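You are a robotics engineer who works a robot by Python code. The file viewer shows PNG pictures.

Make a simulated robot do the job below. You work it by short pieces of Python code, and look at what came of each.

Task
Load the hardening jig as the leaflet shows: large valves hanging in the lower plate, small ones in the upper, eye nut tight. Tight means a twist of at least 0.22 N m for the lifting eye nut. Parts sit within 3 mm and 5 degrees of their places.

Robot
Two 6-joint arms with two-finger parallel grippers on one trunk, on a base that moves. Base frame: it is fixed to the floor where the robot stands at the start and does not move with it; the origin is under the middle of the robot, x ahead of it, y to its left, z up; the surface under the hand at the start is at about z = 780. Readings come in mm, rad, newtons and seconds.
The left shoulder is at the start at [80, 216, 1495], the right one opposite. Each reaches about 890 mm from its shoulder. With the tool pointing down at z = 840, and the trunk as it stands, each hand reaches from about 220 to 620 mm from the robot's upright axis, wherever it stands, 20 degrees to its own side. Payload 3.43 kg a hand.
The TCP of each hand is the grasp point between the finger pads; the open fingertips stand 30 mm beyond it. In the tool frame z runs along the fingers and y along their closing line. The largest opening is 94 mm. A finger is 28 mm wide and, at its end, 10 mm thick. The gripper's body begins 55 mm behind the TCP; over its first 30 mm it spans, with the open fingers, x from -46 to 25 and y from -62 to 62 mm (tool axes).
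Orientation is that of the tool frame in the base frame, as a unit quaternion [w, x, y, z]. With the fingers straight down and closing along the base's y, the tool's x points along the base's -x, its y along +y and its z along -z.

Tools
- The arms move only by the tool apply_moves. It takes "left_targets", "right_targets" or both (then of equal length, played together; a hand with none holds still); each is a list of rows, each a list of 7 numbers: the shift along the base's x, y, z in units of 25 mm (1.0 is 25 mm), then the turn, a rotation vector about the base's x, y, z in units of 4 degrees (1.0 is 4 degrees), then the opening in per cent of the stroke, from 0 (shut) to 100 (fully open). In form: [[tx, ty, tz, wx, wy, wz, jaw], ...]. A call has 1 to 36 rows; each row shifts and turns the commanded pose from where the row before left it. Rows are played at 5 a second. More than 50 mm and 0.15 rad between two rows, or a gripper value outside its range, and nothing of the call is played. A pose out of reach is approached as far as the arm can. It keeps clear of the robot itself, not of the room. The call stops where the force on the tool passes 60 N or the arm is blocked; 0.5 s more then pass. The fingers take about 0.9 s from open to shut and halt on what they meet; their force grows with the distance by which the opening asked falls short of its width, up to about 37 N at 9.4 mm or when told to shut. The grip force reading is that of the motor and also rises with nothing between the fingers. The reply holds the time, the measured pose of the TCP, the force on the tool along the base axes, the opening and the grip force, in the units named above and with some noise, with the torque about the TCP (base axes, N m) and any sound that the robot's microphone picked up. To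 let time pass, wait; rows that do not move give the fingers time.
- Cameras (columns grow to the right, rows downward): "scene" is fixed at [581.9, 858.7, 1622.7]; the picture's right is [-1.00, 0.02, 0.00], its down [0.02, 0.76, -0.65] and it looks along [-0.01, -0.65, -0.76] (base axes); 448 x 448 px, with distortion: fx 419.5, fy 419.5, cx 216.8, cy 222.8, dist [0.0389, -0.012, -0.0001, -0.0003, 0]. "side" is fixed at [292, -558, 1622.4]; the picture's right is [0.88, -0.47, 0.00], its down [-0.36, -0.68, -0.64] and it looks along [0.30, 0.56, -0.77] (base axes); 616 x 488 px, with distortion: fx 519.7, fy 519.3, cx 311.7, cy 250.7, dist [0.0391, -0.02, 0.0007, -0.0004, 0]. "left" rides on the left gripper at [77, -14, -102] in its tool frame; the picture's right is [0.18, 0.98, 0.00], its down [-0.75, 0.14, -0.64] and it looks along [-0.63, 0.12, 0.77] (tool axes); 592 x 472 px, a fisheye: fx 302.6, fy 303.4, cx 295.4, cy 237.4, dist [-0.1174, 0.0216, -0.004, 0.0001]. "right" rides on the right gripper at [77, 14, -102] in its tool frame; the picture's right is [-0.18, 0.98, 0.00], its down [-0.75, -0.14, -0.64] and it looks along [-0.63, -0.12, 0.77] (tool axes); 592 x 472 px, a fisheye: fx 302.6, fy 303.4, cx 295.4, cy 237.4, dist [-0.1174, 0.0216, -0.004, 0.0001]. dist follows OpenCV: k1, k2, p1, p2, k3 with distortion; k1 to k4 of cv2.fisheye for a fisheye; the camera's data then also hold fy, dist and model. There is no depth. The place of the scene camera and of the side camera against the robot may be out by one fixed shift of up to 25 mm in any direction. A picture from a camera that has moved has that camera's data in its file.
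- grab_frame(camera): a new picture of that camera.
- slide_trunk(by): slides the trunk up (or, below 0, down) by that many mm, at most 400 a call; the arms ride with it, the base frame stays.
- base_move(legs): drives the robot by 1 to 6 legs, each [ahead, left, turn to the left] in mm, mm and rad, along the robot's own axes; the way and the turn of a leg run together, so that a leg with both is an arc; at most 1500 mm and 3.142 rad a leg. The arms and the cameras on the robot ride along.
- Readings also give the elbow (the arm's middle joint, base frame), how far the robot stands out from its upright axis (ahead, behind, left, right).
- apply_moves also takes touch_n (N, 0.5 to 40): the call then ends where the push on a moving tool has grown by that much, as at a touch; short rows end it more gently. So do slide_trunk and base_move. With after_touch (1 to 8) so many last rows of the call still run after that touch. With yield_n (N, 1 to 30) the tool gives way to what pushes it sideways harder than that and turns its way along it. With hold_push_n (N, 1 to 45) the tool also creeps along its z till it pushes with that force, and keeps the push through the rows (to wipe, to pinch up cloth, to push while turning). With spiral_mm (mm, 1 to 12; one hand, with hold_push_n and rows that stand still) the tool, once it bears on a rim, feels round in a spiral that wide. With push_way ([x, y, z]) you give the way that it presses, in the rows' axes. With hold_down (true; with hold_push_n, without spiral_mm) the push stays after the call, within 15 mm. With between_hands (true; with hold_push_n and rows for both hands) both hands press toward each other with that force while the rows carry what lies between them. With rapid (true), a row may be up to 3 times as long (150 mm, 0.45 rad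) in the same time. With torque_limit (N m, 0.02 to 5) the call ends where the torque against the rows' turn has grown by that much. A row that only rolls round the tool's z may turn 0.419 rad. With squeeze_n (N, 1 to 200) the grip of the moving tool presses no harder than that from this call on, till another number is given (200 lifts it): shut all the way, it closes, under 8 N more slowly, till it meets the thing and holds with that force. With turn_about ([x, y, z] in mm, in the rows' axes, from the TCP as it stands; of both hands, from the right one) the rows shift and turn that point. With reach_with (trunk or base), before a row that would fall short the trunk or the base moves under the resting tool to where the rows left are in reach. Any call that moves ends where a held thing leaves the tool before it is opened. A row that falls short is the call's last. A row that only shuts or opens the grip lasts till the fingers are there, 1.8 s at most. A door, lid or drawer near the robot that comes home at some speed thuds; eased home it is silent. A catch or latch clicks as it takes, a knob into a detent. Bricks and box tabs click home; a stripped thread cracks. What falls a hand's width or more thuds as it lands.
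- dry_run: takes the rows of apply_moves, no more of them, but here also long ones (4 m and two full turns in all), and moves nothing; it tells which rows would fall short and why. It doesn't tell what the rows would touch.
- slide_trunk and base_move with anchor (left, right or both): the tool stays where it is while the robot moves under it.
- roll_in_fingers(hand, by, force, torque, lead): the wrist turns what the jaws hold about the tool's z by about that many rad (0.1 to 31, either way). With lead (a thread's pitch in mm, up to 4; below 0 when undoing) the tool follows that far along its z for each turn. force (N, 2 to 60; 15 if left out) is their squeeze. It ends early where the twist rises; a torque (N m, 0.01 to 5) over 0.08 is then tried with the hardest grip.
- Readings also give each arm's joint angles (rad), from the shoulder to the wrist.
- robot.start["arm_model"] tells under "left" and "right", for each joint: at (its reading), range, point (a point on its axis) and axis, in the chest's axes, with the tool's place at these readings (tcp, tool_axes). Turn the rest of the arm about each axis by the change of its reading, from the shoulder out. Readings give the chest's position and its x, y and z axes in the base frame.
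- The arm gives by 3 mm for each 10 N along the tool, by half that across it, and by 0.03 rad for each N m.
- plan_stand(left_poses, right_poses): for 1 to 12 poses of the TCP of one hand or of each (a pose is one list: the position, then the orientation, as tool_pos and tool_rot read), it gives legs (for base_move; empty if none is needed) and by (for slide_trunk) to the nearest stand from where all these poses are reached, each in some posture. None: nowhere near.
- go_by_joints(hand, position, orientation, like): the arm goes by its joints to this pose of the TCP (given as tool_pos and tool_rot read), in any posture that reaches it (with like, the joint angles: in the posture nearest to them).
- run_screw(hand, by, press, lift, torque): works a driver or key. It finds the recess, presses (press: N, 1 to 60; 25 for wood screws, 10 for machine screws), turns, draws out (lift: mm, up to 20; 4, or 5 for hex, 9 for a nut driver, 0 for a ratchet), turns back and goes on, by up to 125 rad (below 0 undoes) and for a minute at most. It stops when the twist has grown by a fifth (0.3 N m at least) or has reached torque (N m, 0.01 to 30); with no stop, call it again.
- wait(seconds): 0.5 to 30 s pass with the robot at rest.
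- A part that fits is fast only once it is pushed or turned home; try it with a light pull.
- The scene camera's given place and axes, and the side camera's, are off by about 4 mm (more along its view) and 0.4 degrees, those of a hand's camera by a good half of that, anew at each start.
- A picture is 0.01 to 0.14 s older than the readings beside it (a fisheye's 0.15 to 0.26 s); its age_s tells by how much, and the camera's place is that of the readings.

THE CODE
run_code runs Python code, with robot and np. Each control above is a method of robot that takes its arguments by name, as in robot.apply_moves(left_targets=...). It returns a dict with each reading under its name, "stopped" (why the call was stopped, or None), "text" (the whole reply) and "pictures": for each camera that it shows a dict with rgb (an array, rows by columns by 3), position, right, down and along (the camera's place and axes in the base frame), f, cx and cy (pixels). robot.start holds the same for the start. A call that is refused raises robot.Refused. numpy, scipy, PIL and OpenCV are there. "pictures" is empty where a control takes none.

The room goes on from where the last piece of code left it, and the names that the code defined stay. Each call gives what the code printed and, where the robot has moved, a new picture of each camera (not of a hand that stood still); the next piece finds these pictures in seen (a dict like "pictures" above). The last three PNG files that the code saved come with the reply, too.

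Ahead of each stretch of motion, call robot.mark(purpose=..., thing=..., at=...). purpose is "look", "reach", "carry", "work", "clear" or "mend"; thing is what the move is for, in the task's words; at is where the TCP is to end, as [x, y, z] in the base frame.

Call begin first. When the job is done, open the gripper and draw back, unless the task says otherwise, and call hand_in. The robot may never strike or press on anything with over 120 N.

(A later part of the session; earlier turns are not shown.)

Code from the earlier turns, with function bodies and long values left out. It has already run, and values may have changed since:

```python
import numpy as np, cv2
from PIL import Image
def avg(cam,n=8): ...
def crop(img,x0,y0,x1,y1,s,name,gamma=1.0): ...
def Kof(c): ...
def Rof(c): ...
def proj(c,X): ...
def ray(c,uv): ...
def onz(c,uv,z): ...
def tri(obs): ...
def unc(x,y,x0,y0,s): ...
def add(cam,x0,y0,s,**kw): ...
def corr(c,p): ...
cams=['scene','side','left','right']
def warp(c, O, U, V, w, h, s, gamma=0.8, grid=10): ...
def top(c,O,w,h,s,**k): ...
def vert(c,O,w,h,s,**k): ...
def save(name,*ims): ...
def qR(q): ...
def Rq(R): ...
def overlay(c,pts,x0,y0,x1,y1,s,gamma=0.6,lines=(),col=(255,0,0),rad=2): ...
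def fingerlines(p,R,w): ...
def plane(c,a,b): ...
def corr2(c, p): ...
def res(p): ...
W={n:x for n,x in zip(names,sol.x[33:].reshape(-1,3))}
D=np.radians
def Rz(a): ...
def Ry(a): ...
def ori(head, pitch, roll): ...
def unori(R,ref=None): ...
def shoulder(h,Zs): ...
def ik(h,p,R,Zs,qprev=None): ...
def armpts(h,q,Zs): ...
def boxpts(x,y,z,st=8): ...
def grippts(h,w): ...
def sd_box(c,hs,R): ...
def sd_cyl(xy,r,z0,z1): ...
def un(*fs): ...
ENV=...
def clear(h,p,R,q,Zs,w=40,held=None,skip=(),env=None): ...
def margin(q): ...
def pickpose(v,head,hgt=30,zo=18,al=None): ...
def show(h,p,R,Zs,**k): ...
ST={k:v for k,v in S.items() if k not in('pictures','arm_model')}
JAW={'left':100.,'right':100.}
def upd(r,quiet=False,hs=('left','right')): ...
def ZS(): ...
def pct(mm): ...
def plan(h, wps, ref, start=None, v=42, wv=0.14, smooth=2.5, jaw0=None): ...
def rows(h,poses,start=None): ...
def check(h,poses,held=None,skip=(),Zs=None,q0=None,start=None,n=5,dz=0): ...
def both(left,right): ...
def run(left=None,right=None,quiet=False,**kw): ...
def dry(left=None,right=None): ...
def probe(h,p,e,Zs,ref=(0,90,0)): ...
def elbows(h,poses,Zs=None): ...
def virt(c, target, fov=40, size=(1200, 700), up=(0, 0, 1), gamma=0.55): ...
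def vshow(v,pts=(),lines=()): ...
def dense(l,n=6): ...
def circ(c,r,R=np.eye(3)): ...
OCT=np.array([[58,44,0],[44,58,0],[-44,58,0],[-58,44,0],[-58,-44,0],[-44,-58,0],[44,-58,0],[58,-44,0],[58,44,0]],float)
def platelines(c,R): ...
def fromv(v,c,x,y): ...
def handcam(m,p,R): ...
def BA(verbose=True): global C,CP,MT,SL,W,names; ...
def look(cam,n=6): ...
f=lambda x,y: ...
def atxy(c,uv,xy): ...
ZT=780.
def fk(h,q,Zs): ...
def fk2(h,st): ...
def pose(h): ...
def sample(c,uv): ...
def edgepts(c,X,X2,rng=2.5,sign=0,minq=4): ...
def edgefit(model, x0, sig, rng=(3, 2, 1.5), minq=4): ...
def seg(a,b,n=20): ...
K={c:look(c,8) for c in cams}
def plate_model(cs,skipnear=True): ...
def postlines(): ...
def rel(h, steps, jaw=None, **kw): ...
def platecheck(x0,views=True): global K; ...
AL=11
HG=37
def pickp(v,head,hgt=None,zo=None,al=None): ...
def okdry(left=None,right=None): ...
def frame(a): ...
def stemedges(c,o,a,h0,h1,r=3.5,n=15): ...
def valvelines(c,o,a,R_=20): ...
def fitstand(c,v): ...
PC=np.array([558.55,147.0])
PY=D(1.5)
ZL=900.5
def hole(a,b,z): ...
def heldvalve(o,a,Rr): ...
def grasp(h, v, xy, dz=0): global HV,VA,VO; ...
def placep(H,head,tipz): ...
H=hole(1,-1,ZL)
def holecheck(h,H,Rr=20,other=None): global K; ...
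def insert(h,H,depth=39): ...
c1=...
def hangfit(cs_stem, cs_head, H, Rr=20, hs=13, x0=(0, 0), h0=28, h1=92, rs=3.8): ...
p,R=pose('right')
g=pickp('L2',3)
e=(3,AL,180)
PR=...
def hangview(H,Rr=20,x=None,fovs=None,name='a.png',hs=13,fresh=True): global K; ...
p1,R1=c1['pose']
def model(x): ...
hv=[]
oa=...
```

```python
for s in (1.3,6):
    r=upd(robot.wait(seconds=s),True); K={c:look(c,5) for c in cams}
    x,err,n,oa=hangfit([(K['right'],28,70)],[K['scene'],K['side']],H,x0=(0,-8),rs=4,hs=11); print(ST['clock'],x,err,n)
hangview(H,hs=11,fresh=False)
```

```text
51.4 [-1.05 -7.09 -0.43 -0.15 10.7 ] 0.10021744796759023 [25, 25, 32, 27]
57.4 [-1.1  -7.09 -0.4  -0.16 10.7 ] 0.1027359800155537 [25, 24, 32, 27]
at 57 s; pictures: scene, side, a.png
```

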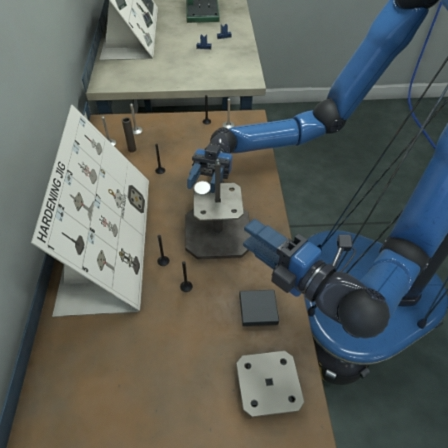

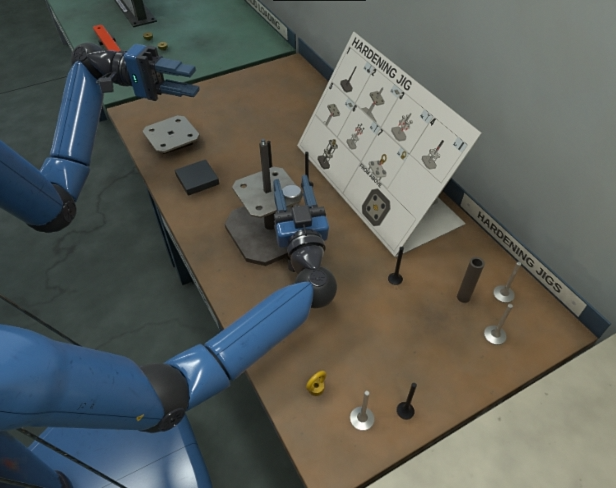

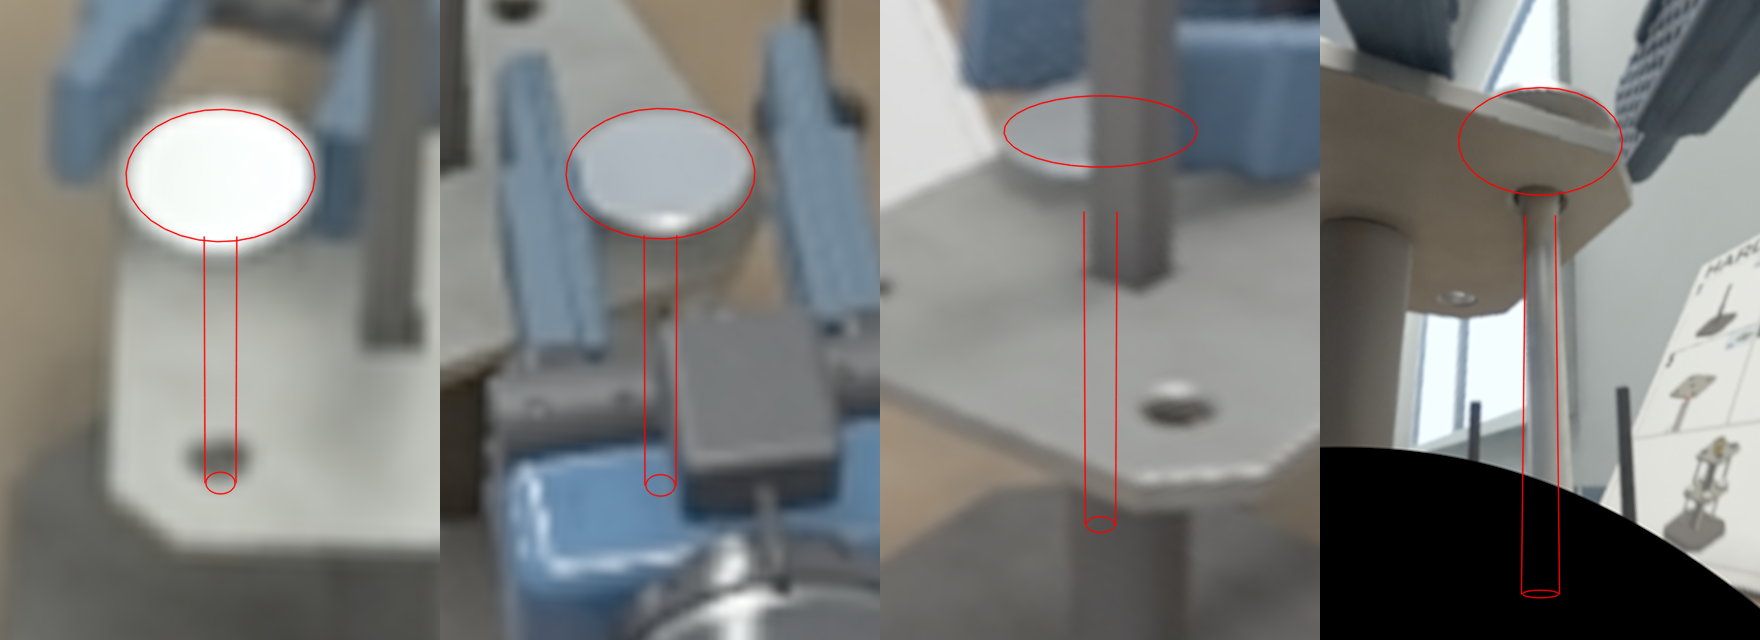

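```python
def flatpose(H,head,z,zo=18,roll=0):
    R=ori(head,0,roll); return np.array([H[0],H[1],H[2]+z+14])-zo*R[:,2],R
p,R=pose('right')
g,Rg=flatpose(H,75,17.5); gd,_=flatpose(H,75,10.4)
robot.mark(purpose='mend',thing='large valve',at=gd.round(1).tolist())
PR=[(p+[0,0,6],ori(75,-8,0),48),(g-[0,0,1],ori(75,-3,0),48),(g,Rg,48),(g,Rg,15)]
check('right',PR)
r=run(None,PR)
p,R=pose('right'); dz=gd[2]-p[2]
r=rel('right',[[0,0,dz/4]]*4,touch_n=2.5)
K={c:look(c,6) for c in cams}
hangview(H,hs=10.7,fresh=False)
```

```text
right rows 4 margin 0.93 min|q6| 1.05 max dq [0.01 0.   0.   0.07 0.14 0.01 0.13] end [-0.24  0.33  0.    1.44  1.46 -1.08 -1.34]
    [(2.2, 'finger', 'h1', 0), (6.8, 'finger', 'post', 0), (7.0, 'finger', 'low', 0), (16.9, 'cam', 'table', 0), (29.3, 'body', 'low', 0)]
t 59.1 stopped: None chest [1.7, 0.6, 1234.6] base [-1.5, 0.5, -0.003]
  right [591.17  94.95 931.6 ] [75.08  0.3  -0.24] F [-0.6, 0.1, 0.5] T [-0.06, 0.02, 0.03] w 14.0 0.1 q [-0.24  0.33  0.    1.45  1.45 -1.08 -1.34]
  > right joints allow a turn about the tool's z of: [4.363, -1.571]
t 60.2 stopped: None chest [1.6, 0.5, 1234.6] base [-1.5, 0.5, -0.003]
  right [591.38  95.41 925.86] [75.15  0.25 -0.21] F [-0.3, 0.4, 0.9] T [0.0, -0.01, 0.04] w 14.0 0.0 q [-0.24  0.33  0.    1.43  1.46 -1.08 -1.36]
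at 60 s; pictures: scene, right, side, a.png
```

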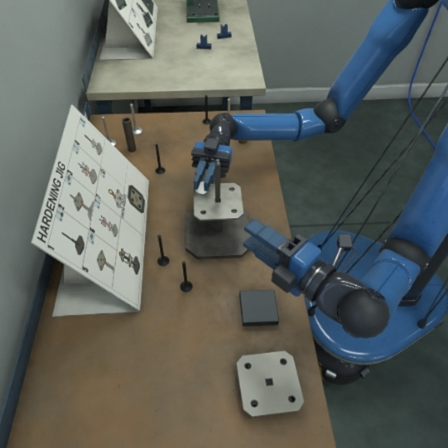

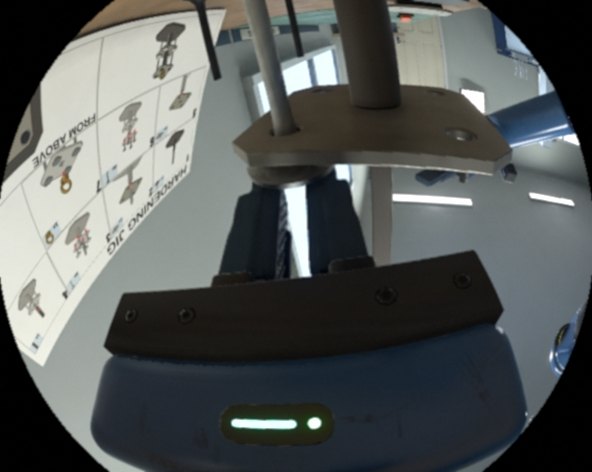

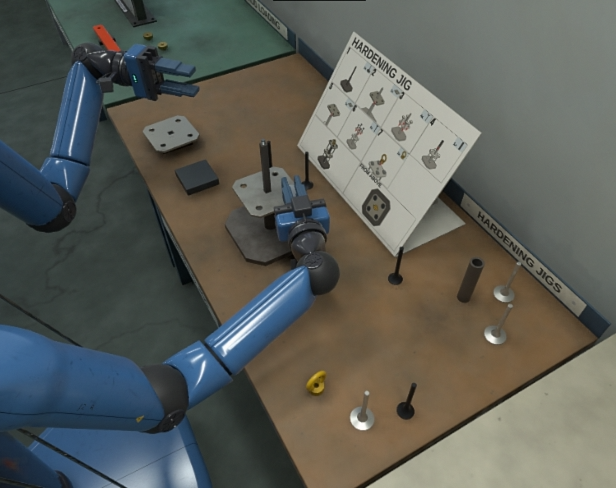

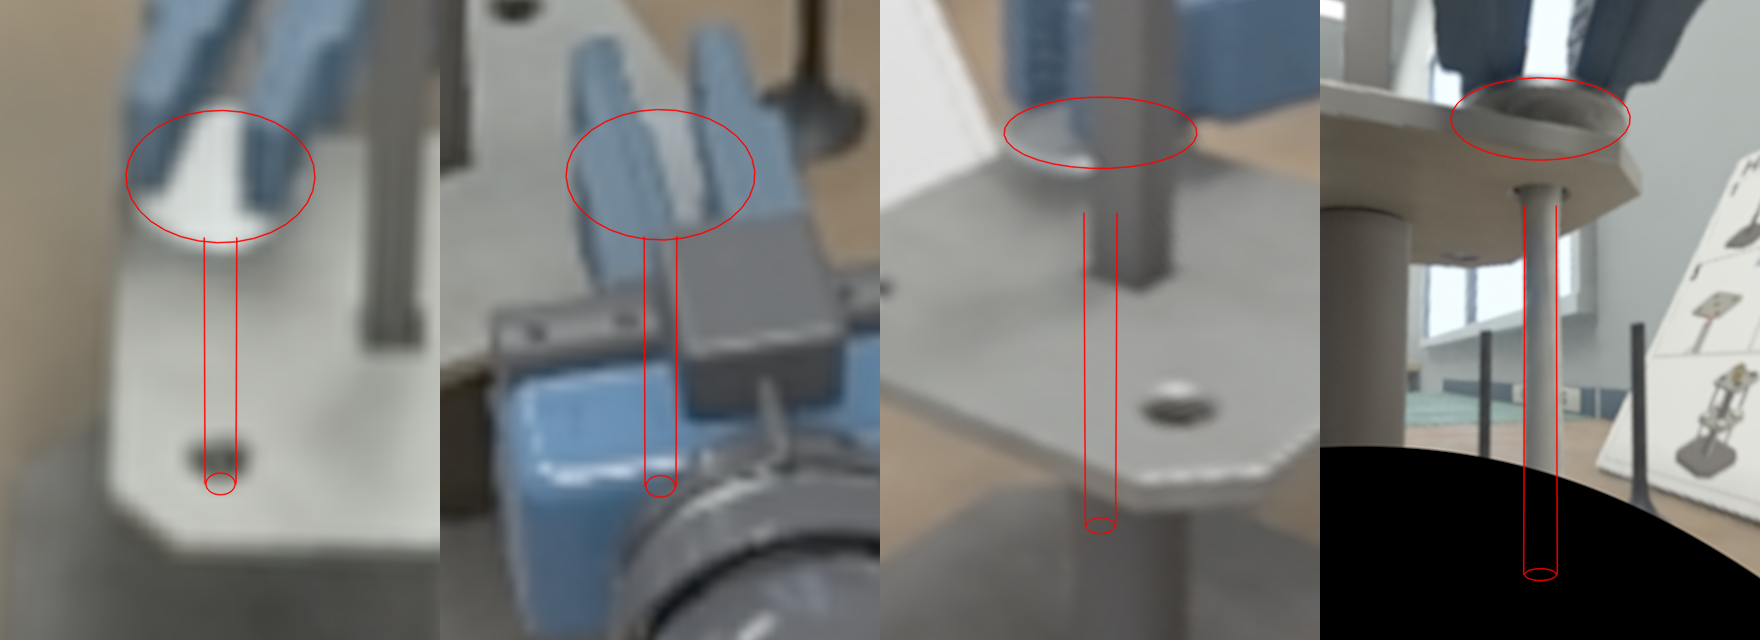

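```python
def stemfit(c,H,ha,hb,x0=(0,0),rs=4.0,hs=10.7):
    def oa(x):
        a=np.array([np.sin(D(x[0])),np.sin(D(x[1])),-1.]); a/=np.linalg.norm(a); return H+[x[2],x[3],0]-a*hs,a
    def model(x):
        o,a=oa(x); return [(c,X,X2,0) for X,X2 in stemedges(c,o,a,ha,hb,rs,30)]
    return edgefit(model,[*x0,0,0],[10,10,0.7,0.7],rng=(4,2.5,1.5))
print(stemfit(K['right'],H,26,72))
v=virt(K['right'],H+[0,0,5],fov=34,size=(900,600),gamma=.5)
v2=virt(K['left'],H+[0,0,8],fov=10,size=(800,600),gamma=.9)
L_=[circ(H+[0,0,10.7],20),circ(H+[0,0,8],20)]
Image.fromarray(np.vstack([np.hstack([vshow(v),vshow(v2)]),np.hstack([vshow(v,lines=L_+platelines([*PC,ZL-6],Rz(PY))),vshow(v2,lines=L_+platelines([*PC,ZL],Rz(PY)))])])).save('a.png')
```

```text
(array([-0.67, -3.55,  0.27,  0.53]), np.float64(0.2521956322829577), [29, 27])
at 60 s; pictures: a.png
```

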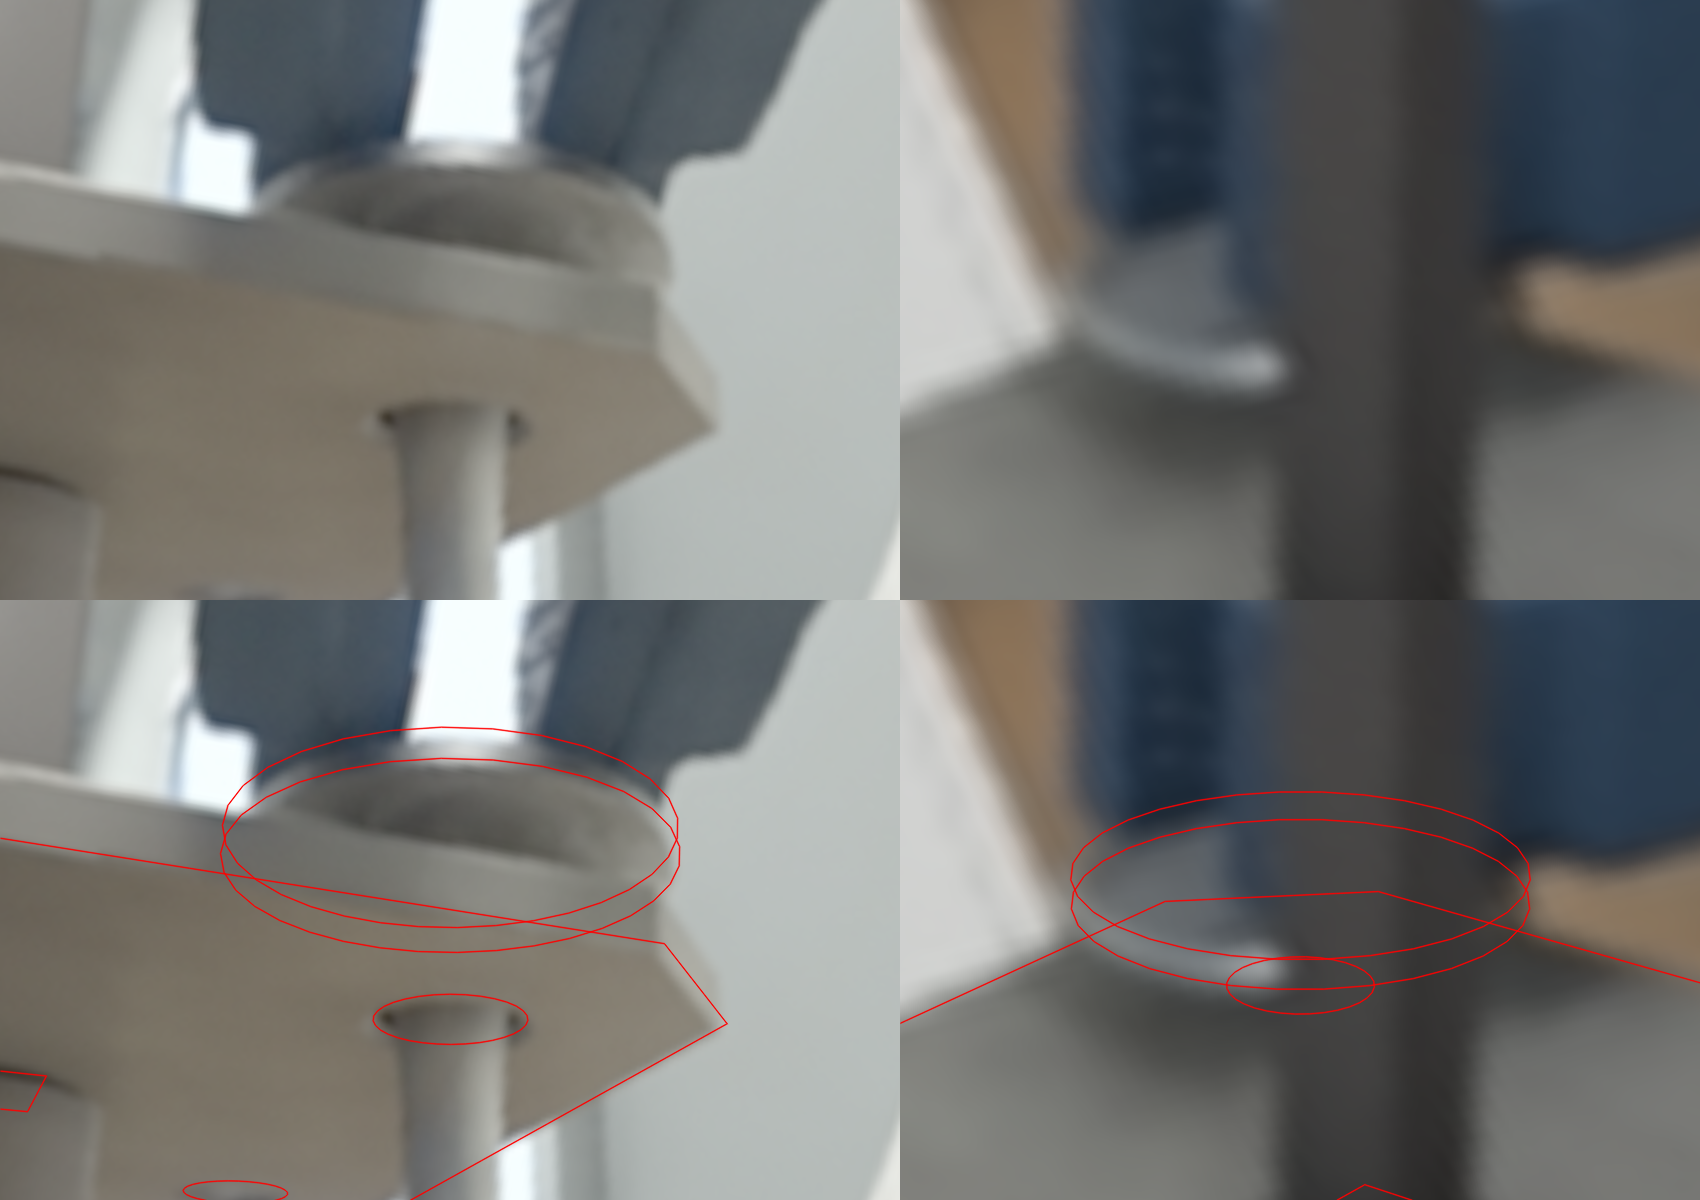

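```python
p,R=pose('right')
g=pickp('L2',-3); e=(-3,AL,180)
ENV['h1']=un(sd_cyl(H,20,905,911.3),sd_cyl(H,5,812,911))
PR=plan('right',[(p+[-1,-4,22],(75,0,0),15,12),([565,-50,990],(52,3,55),28),(g+ori(*e)@[110,-18,-30],(-5,10,165),36),(g+ori(*e)@[25,0,-24],e,36,30),(g,e,36,14)],(75,0,0),smooth=2)
q=check('right',PR); print(elbows('right',PR)[:,1].max())
if okdry(None,PR):
    robot.mark(purpose='reach',thing='large valve',at=g.round(1).tolist())
    r=run(None,PR)
    hangview(H,hs=10.7); cr=K['right']
    print(hangfit([(K['side'],50,95)],[K['scene'],K['side']],H,x0=(0,-1),rs=4,hs=10.7)[:3])
    p,R=pose('right'); x,err,n=fitstand(cr,'L2'); print(x,err,n,W['L2b'],R.T@(np.array([x[0],x[1],ZT+HG])-p))
    save('b.png',overlay(cr,[],150,40,450,300,3,gamma=.9,lines=valvelines(cr,[*W['L2b'][:2],ZT],[0,0,1])))
```

```text
right rows 34 margin 0.25 min|q6| 0.39 max dq [0.04 0.04 0.   0.08 0.17 0.05 0.18] end [ 0.36 -0.34  0.    1.96  0.9  -0.39  2.22]
    [(1.9, 'finger', 'h1', 0), (5.7, 'finger', 'L2', 28), (7.9, 'body', 'table', 33), (13.2, 'finger', 'low', 0), (18.9, 'body', 'nut', 33)]
-178.4186910831583
t 67.4 stopped: None chest [1.6, 0.6, 1234.6] base [-1.5, 0.5, -0.003]
  right [ 497.57 -307.06  819.81] [ -2.84  11.3  179.81] F [0.1, 0.3, -0.5] T [-0.01, 0.02, 0.0] w 32.8 0.1 q [ 0.36 -0.35  0.    1.97  0.9  -0.4   2.22]
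  > right joints allow a turn about the tool's z of: [0.698, -5.236]
(array([-0.83, -1.25,  0.47, -0.2 , 10.12]), np.float64(0.18240687339352865), [14, 21, 32, 32])
[ 513.72 -308.39    3.81] 0.1843211392741607 [15, 15] [ 514.18 -308.46  780.96] [ 0.41  0.53 16.43]
at 67 s; pictures: scene, right, side, a.png, b.png
```

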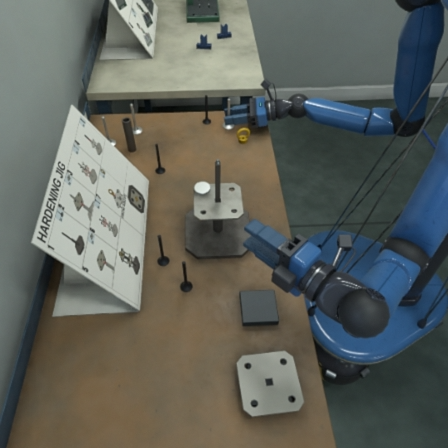

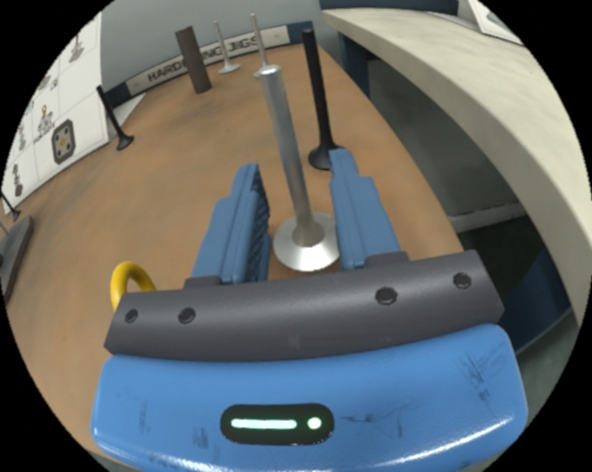

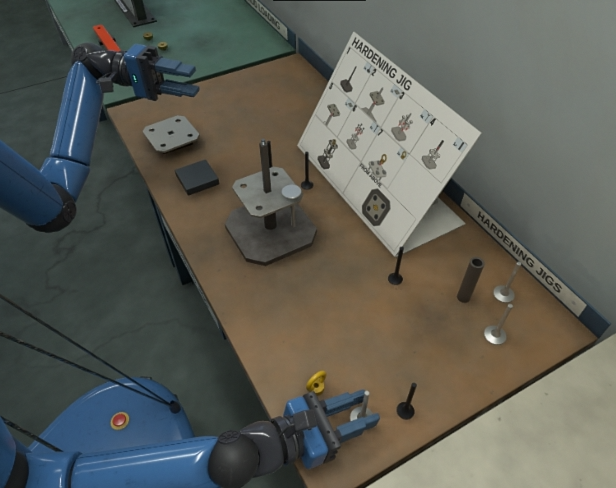

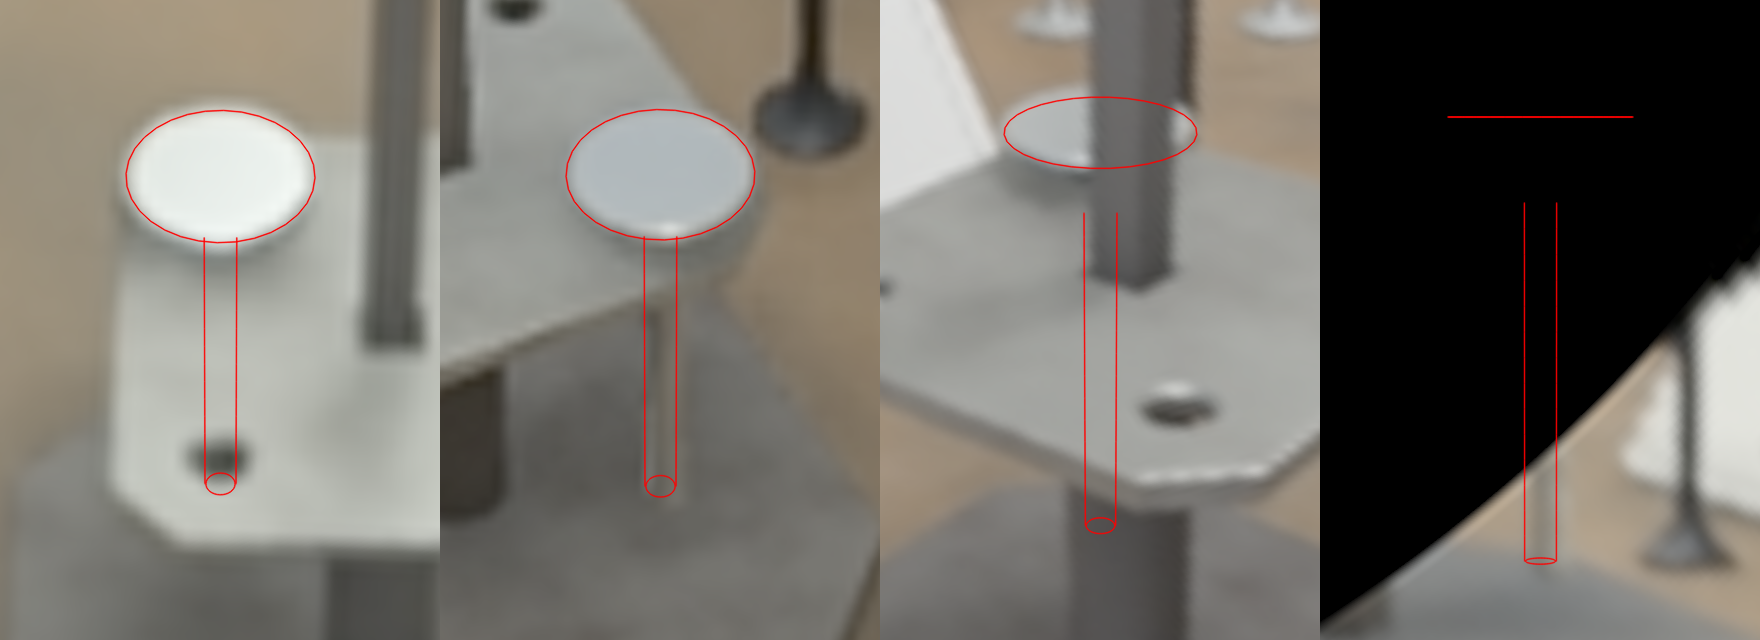

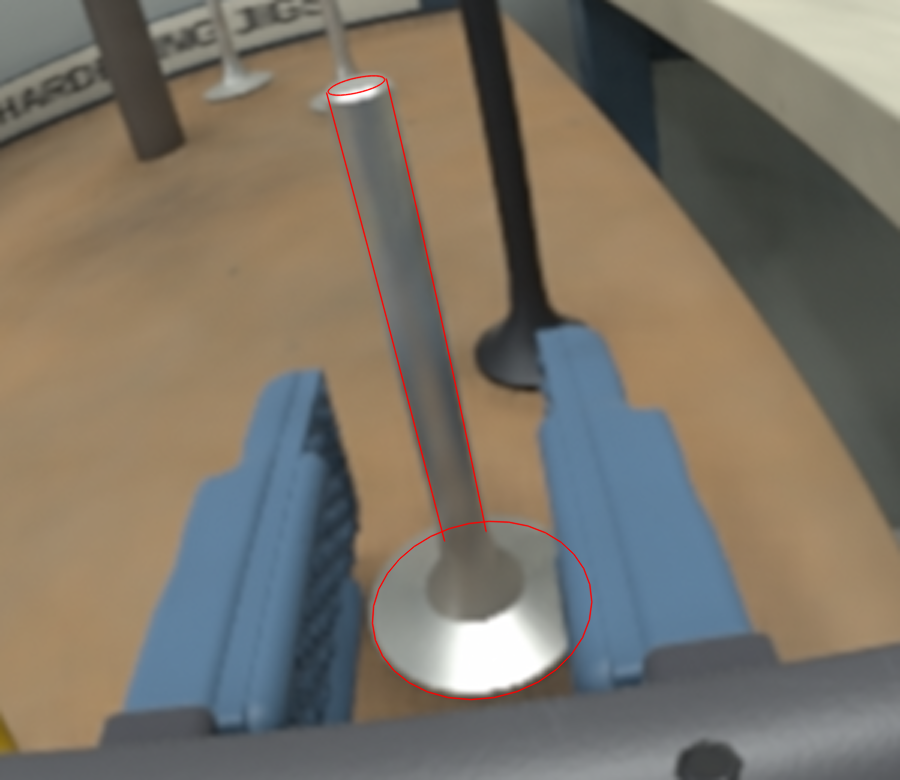

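```python
H1=H.copy()
r=grasp('right','L2',[514.3,-308.4],dz=0)
p,R=pose('right'); H=hole(-1,1,ZL); g,e=placep(H,18,8)
PR=plan('right',[(p+[0,4,45],(-3,AL,180),0,20),([525,-235,940],(0,14,140),0),([540,-40,1030],(18,14,65),0),(g+[-8,-18,30],(18,-6,8),0),(g,e,0,12)],(-3,AL,180))
q=check('right',PR,held=HV,skip=('L2',)); print(elbows('right',PR)[:,1].max())
g2,e2=placep(H,18,-39); check('right',[(g2,ori(*e2),0),(g2,ori(*e2),15)],skip=('L2',),q0=q,start=PR[-1][:2])
if 4<ST['right_grip_width']<10 and okdry(None,PR):
    robot.mark(purpose='carry',thing='large valve',at=g2.round(1).tolist())
    r=run(None,PR); holecheck('right',H)
```

```text
t 68.6 stopped: None chest [1.5, 0.6, 1234.6] base [-1.5, 0.5, -0.003]
  right [ 497.8  -308.16  818.98] [ -2.9   11.2  179.85] F [0.1, 0.7, -0.1] T [0.07, -0.01, 0.0] w 7.5 36.9 q [ 0.36 -0.34  0.    1.96  0.9  -0.4   2.21]
VO [-35.75   0.    24.25] VA [ 0.98  0.   -0.2 ]
right rows 31 margin 0.20 min|q6| 0.40 max dq [0.08 0.04 0.   0.08 0.16 0.07 0.12] end [-0.95  0.14  0.    1.69 -1.55 -0.63  1.4 ]
    [(1.3, 'held', 'table', 0), (8.0, 'held', 'low', 30), (8.4, 'held', 'post', 26), (9.1, 'body', 'table', 0), (16.0, 'finger', 'post', 26)]
-143.26935711051857
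right rows 2 margin 0.91 min|q6| 0.63 max dq [0.   0.01 0.   0.14 0.2  0.01 0.25] end [-0.95  0.13  0.    1.55 -1.75 -0.64  1.64]
    [(4.4, 'finger', 'low', 1), (10.6, 'cam', 'table', 0), (20.2, 'finger', 'post', 1), (29.1, 'body', 'low', 0), (39.9, 'cam', 'base', 0)]
t 75.2 stopped: None chest [1.7, 0.7, 1234.6] base [-1.5, 0.5, -0.003]
  right [505.75 177.07 969.16] [ 18.06 -11.1    0.19] F [-0.5, 0.6, -1.2] T [0.05, 0.02, -0.02] w 7.4 37.1 q [-0.95  0.14  0.    1.7  -1.53 -0.62  1.39]
  > right joints allow a turn about the tool's z of: [1.571, -4.363]
tip-hole [-0.19  0.35  8.91] tilt [-0.25  0.11]
at 75 s; pictures: scene, right, side, a.png
```

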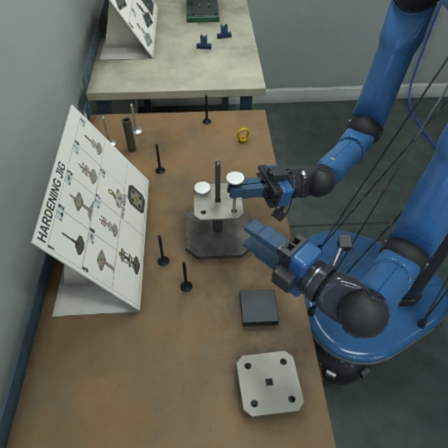

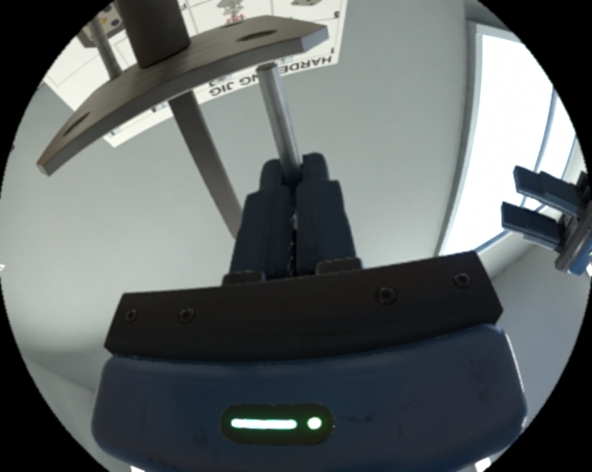

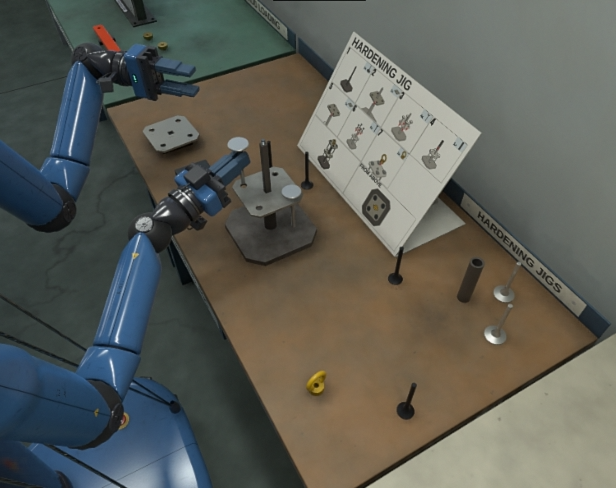

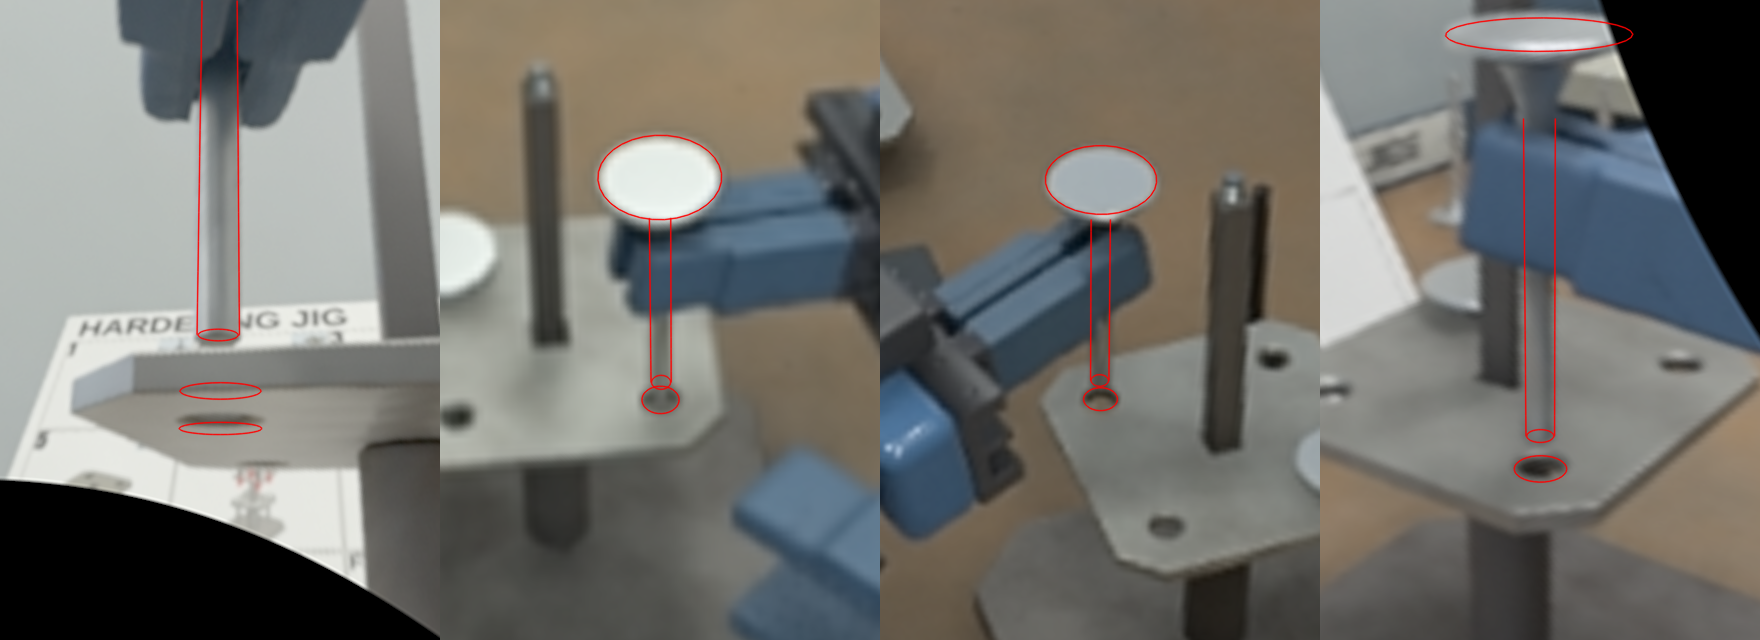

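```python
def level_down(h,H,head,gap=3.5,jaw=14.5):
    # the valve hangs by its neck on the fingers' upper edges: level the fingers about that point and lower them to the plate
    p,R=pose(h); piv=VO+VA*((-14-VO[0])/VA[0]); P0=p+R@piv; e=unori(R,(head,0,0)); P1=np.array([H[0],H[1],H[2]+gap+28])
    P1[:2]=P0[:2]+0.6*(P1[:2]-P0[:2])
    out=[(p,R,jaw)]
    for f,fz in ((0.25,0.15),(0.55,0.4),(0.85,0.75),(1,1)):
        Rn=ori(e[0],e[1]*(1-f),e[2]*(1-f)); out.append((P0+(P1-P0)*[f,f,fz]-Rn@piv,Rn,jaw))
    return run(*((out,None) if h=='left' else (None,out)))
r=insert('right',H,38)
if not r['stopped']:
    r=level_down('right',H,18,gap=4)
    hangview(H,hs=42.5)
```

```text
t 77.6 stopped: None chest [1.7, 0.7, 1234.6] base [-1.5, 0.5, -0.003]
  right [506.75 176.39 922.02] [ 18.12 -11.12   0.29] F [0.0, -0.7, -0.6] T [0.03, 0.05, -0.02] w 7.4 36.5 q [-0.95  0.13  0.    1.56 -1.73 -0.63  1.63]
t 79.9 stopped: None chest [1.7, 0.7, 1234.6] base [-1.5, 0.5, -0.003]
  right [502.96 176.3  918.72] [18.15 -0.27 -0.19] F [-0.3, -0.3, -0.8] T [-0.02, 0.01, 0.02] w 13.5 0.8 q [-0.96  0.12  0.    1.68 -1.28 -0.68  1.19]
  > right joints allow a turn about the tool's z of: [1.745, -4.189]
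at 80 s; pictures: scene, right, side, a.png
```

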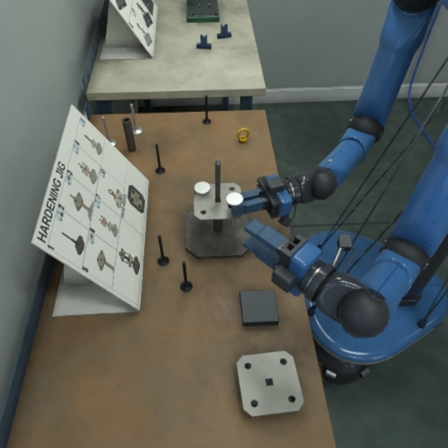

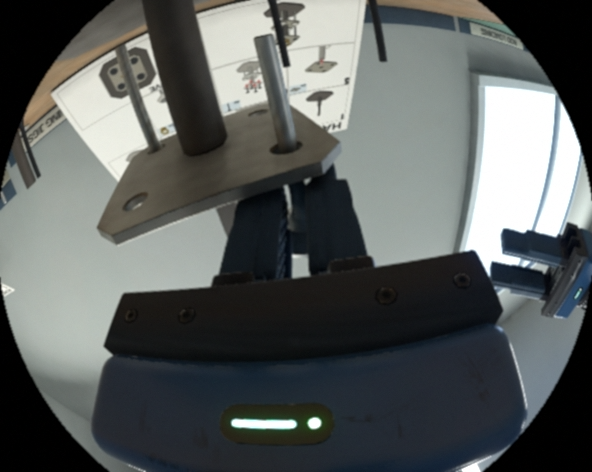

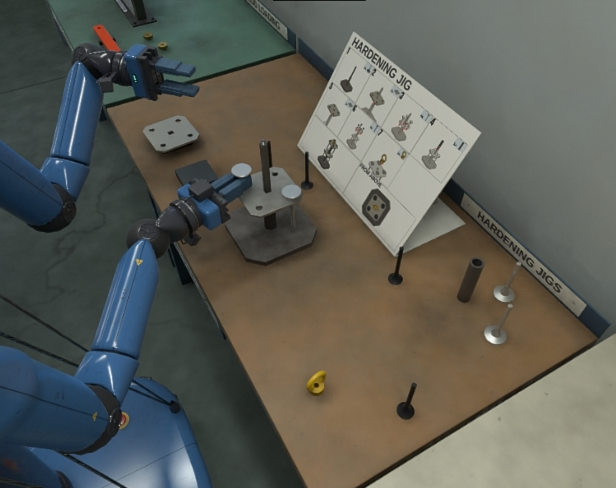

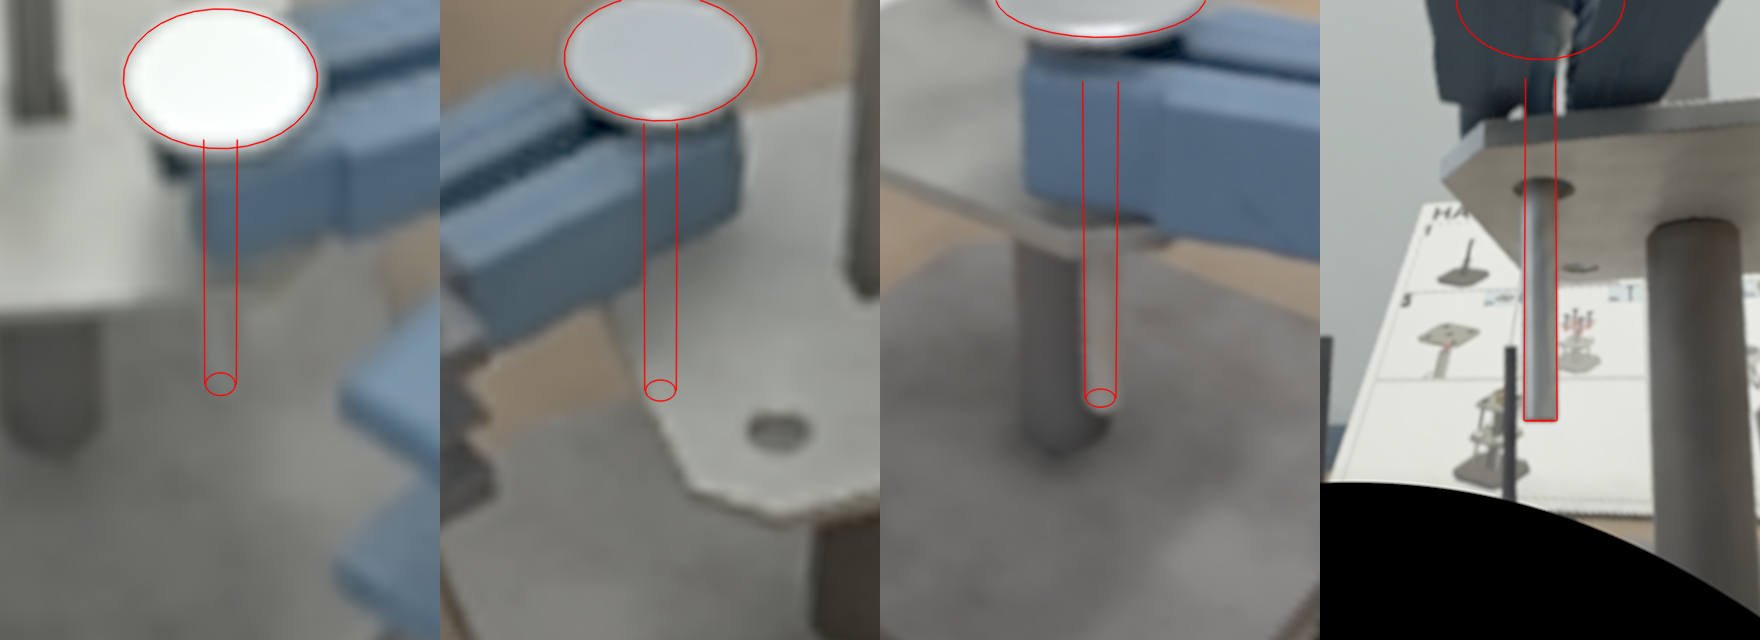

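```python
r=rel('right',[[0.1,-0.3,-1],[0,0,0],[0,0,0],[0,0,0]],jaw=[25,48,48,48])
r=upd(robot.wait(seconds=0.8),True)
hangview(H,hs=10.5)
print(hangfit([(K['right'],28,70),(K['left'],45,95)],[K['scene'],K['side']],H,x0=(0,0),rs=4,hs=10.7)[:3])
print('first',hangfit([(K['right'],28,95),(K['side'],50,95)],[K['scene'],K['side']],H1,x0=(0,0),rs=4,hs=10.7)[:3])
```

```text
t 81.2 stopped: None chest [1.6, 0.6, 1234.6] base [-1.5, 0.5, -0.003]
  right [503.06 176.36 918.28] [18.16 -0.27 -0.17] F [-0.1, 0.0, 0.2] T [-0.01, 0.05, 0.0] w 45.4 0.0 q [-0.96  0.12  0.    1.68 -1.28 -0.68  1.19]
(array([-1.52,  3.51,  1.  , -1.7 , 10.54]), np.float64(0.19308449403412967), [3, 25, 20, 25, 30, 21])
first (array([-1.95, -0.66, -0.06,  0.24, 10.19]), np.float64(0.27483992419718406), [23, 22, 25, 18, 32, 32])
at 82 s; pictures: scene, right, side, a.png
```

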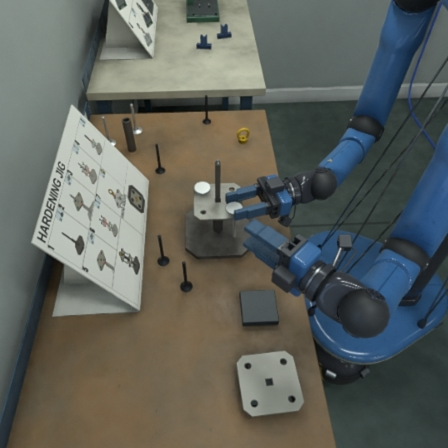

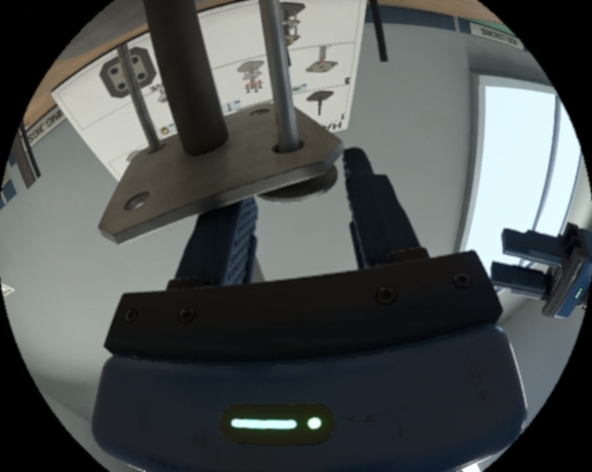

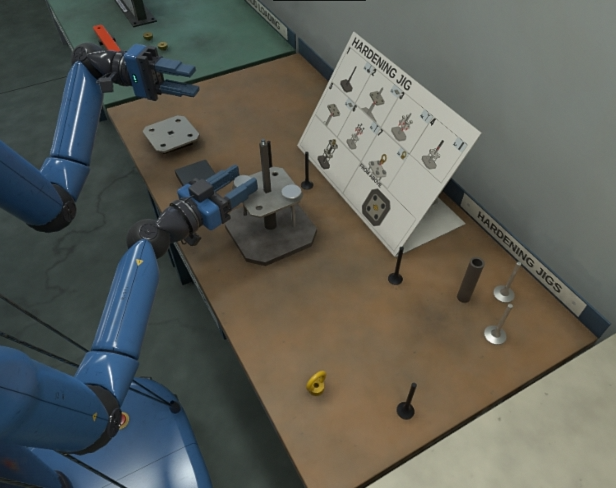

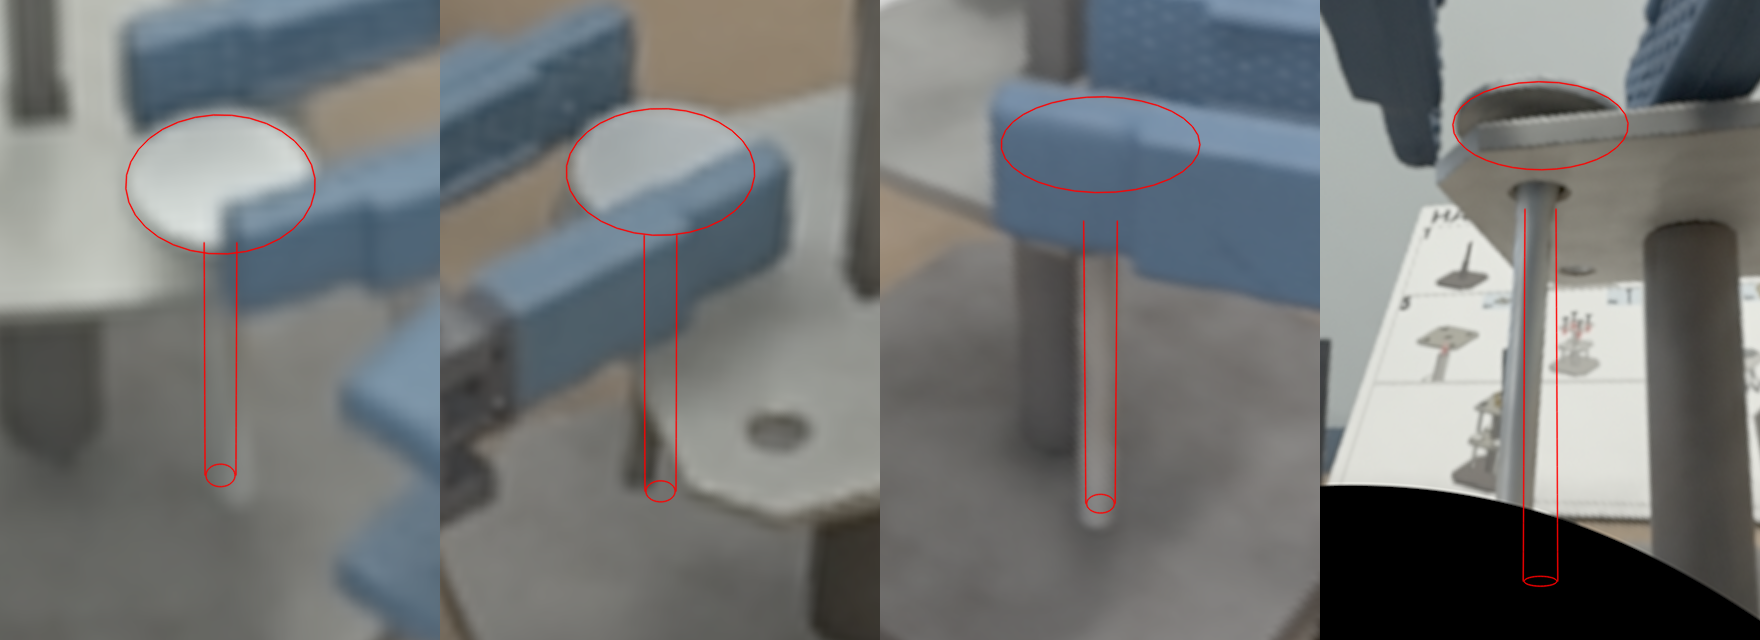

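```python
def platedz(c,z):
    # height of the plate's underside as this hand's camera sees it
    def model(x):
        o=np.array([PC[0]+x[0],PC[1]+x[1],z-5.7+x[2]]); out=[]
        for i in range(8):
            a,b=OCT[i]*57.5/58,OCT[i+1]*57.5/58; X,X2=seg(a+(b-a)*.12,b-(b-a)*.12,20 if i%2 else 6); out.append((c,o+X@Rz(PY).T,o+X2@Rz(PY).T,0))
        return out
    return edgefit(model,[0,0,0],[1,1,2],rng=(3.5,2,1.5),minq=2)[:2]
def tap(h,H,head,zf,jaw=15,zo=18):
    p,R=pose(h); gd,Rg=flatpose(H,head,zf,zo); g=gd+[0,0,6.5]; j=JAW[h]
    P_=[(p+(g-p)*[.3,.3,0.45],Rg,j),(g-[0,0,1],Rg,j),(g,Rg,j),(g,Rg,jaw)]
    r=run(*((P_,None) if h=='left' else (None,P_)),quiet=True)
    p,R=pose(h); dz=0.5*(gd[2]-p[2])+0.5*(-6.5)-0.4
    return rel(h,[[0,0,dz/4]]*4,touch_n=2.5)
d,err=platedz(K['right'],ZL); print(d,err)
robot.mark(purpose='work',thing='large valve',at=flatpose(H,18,11.2+d[2])[0].round(1).tolist())
r=tap('right',H,18,11.1+np.clip(d[2],0,1.6))
hangview(H,hs=10.5); print(platedz(K['right'],ZL))
print(hangfit([(K['right'],28,70),(K['left'],45,95)],[],H,x0=(0,0),rs=4,hs=10.7)[:3])
```

```text
[0.86 0.6  0.41] 0.10069499976040079
  > right joints allow a turn about the tool's z of: [1.745, -4.014]
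t 84.7 stopped: None chest [1.5, 0.7, 1234.6] base [-1.5, 0.5, -0.003]
  right [503.64 176.52 925.97] [18.09  0.22 -0.07] F [0.4, -1.2, -0.4] T [0.04, 0.0, -0.01] w 14.5 0.1 q [-0.96  0.13  0.    1.71 -1.23 -0.69  1.14]
(array([ 0.27,  2.01, -0.89]), np.float64(0.10869713276249504))
(array([-2.03,  3.42,  0.61, -0.41, 10.69]), np.float64(0.10537478204905662), [3, 25, 22, 25])
at 85 s; pictures: scene, right, side, a.png
```

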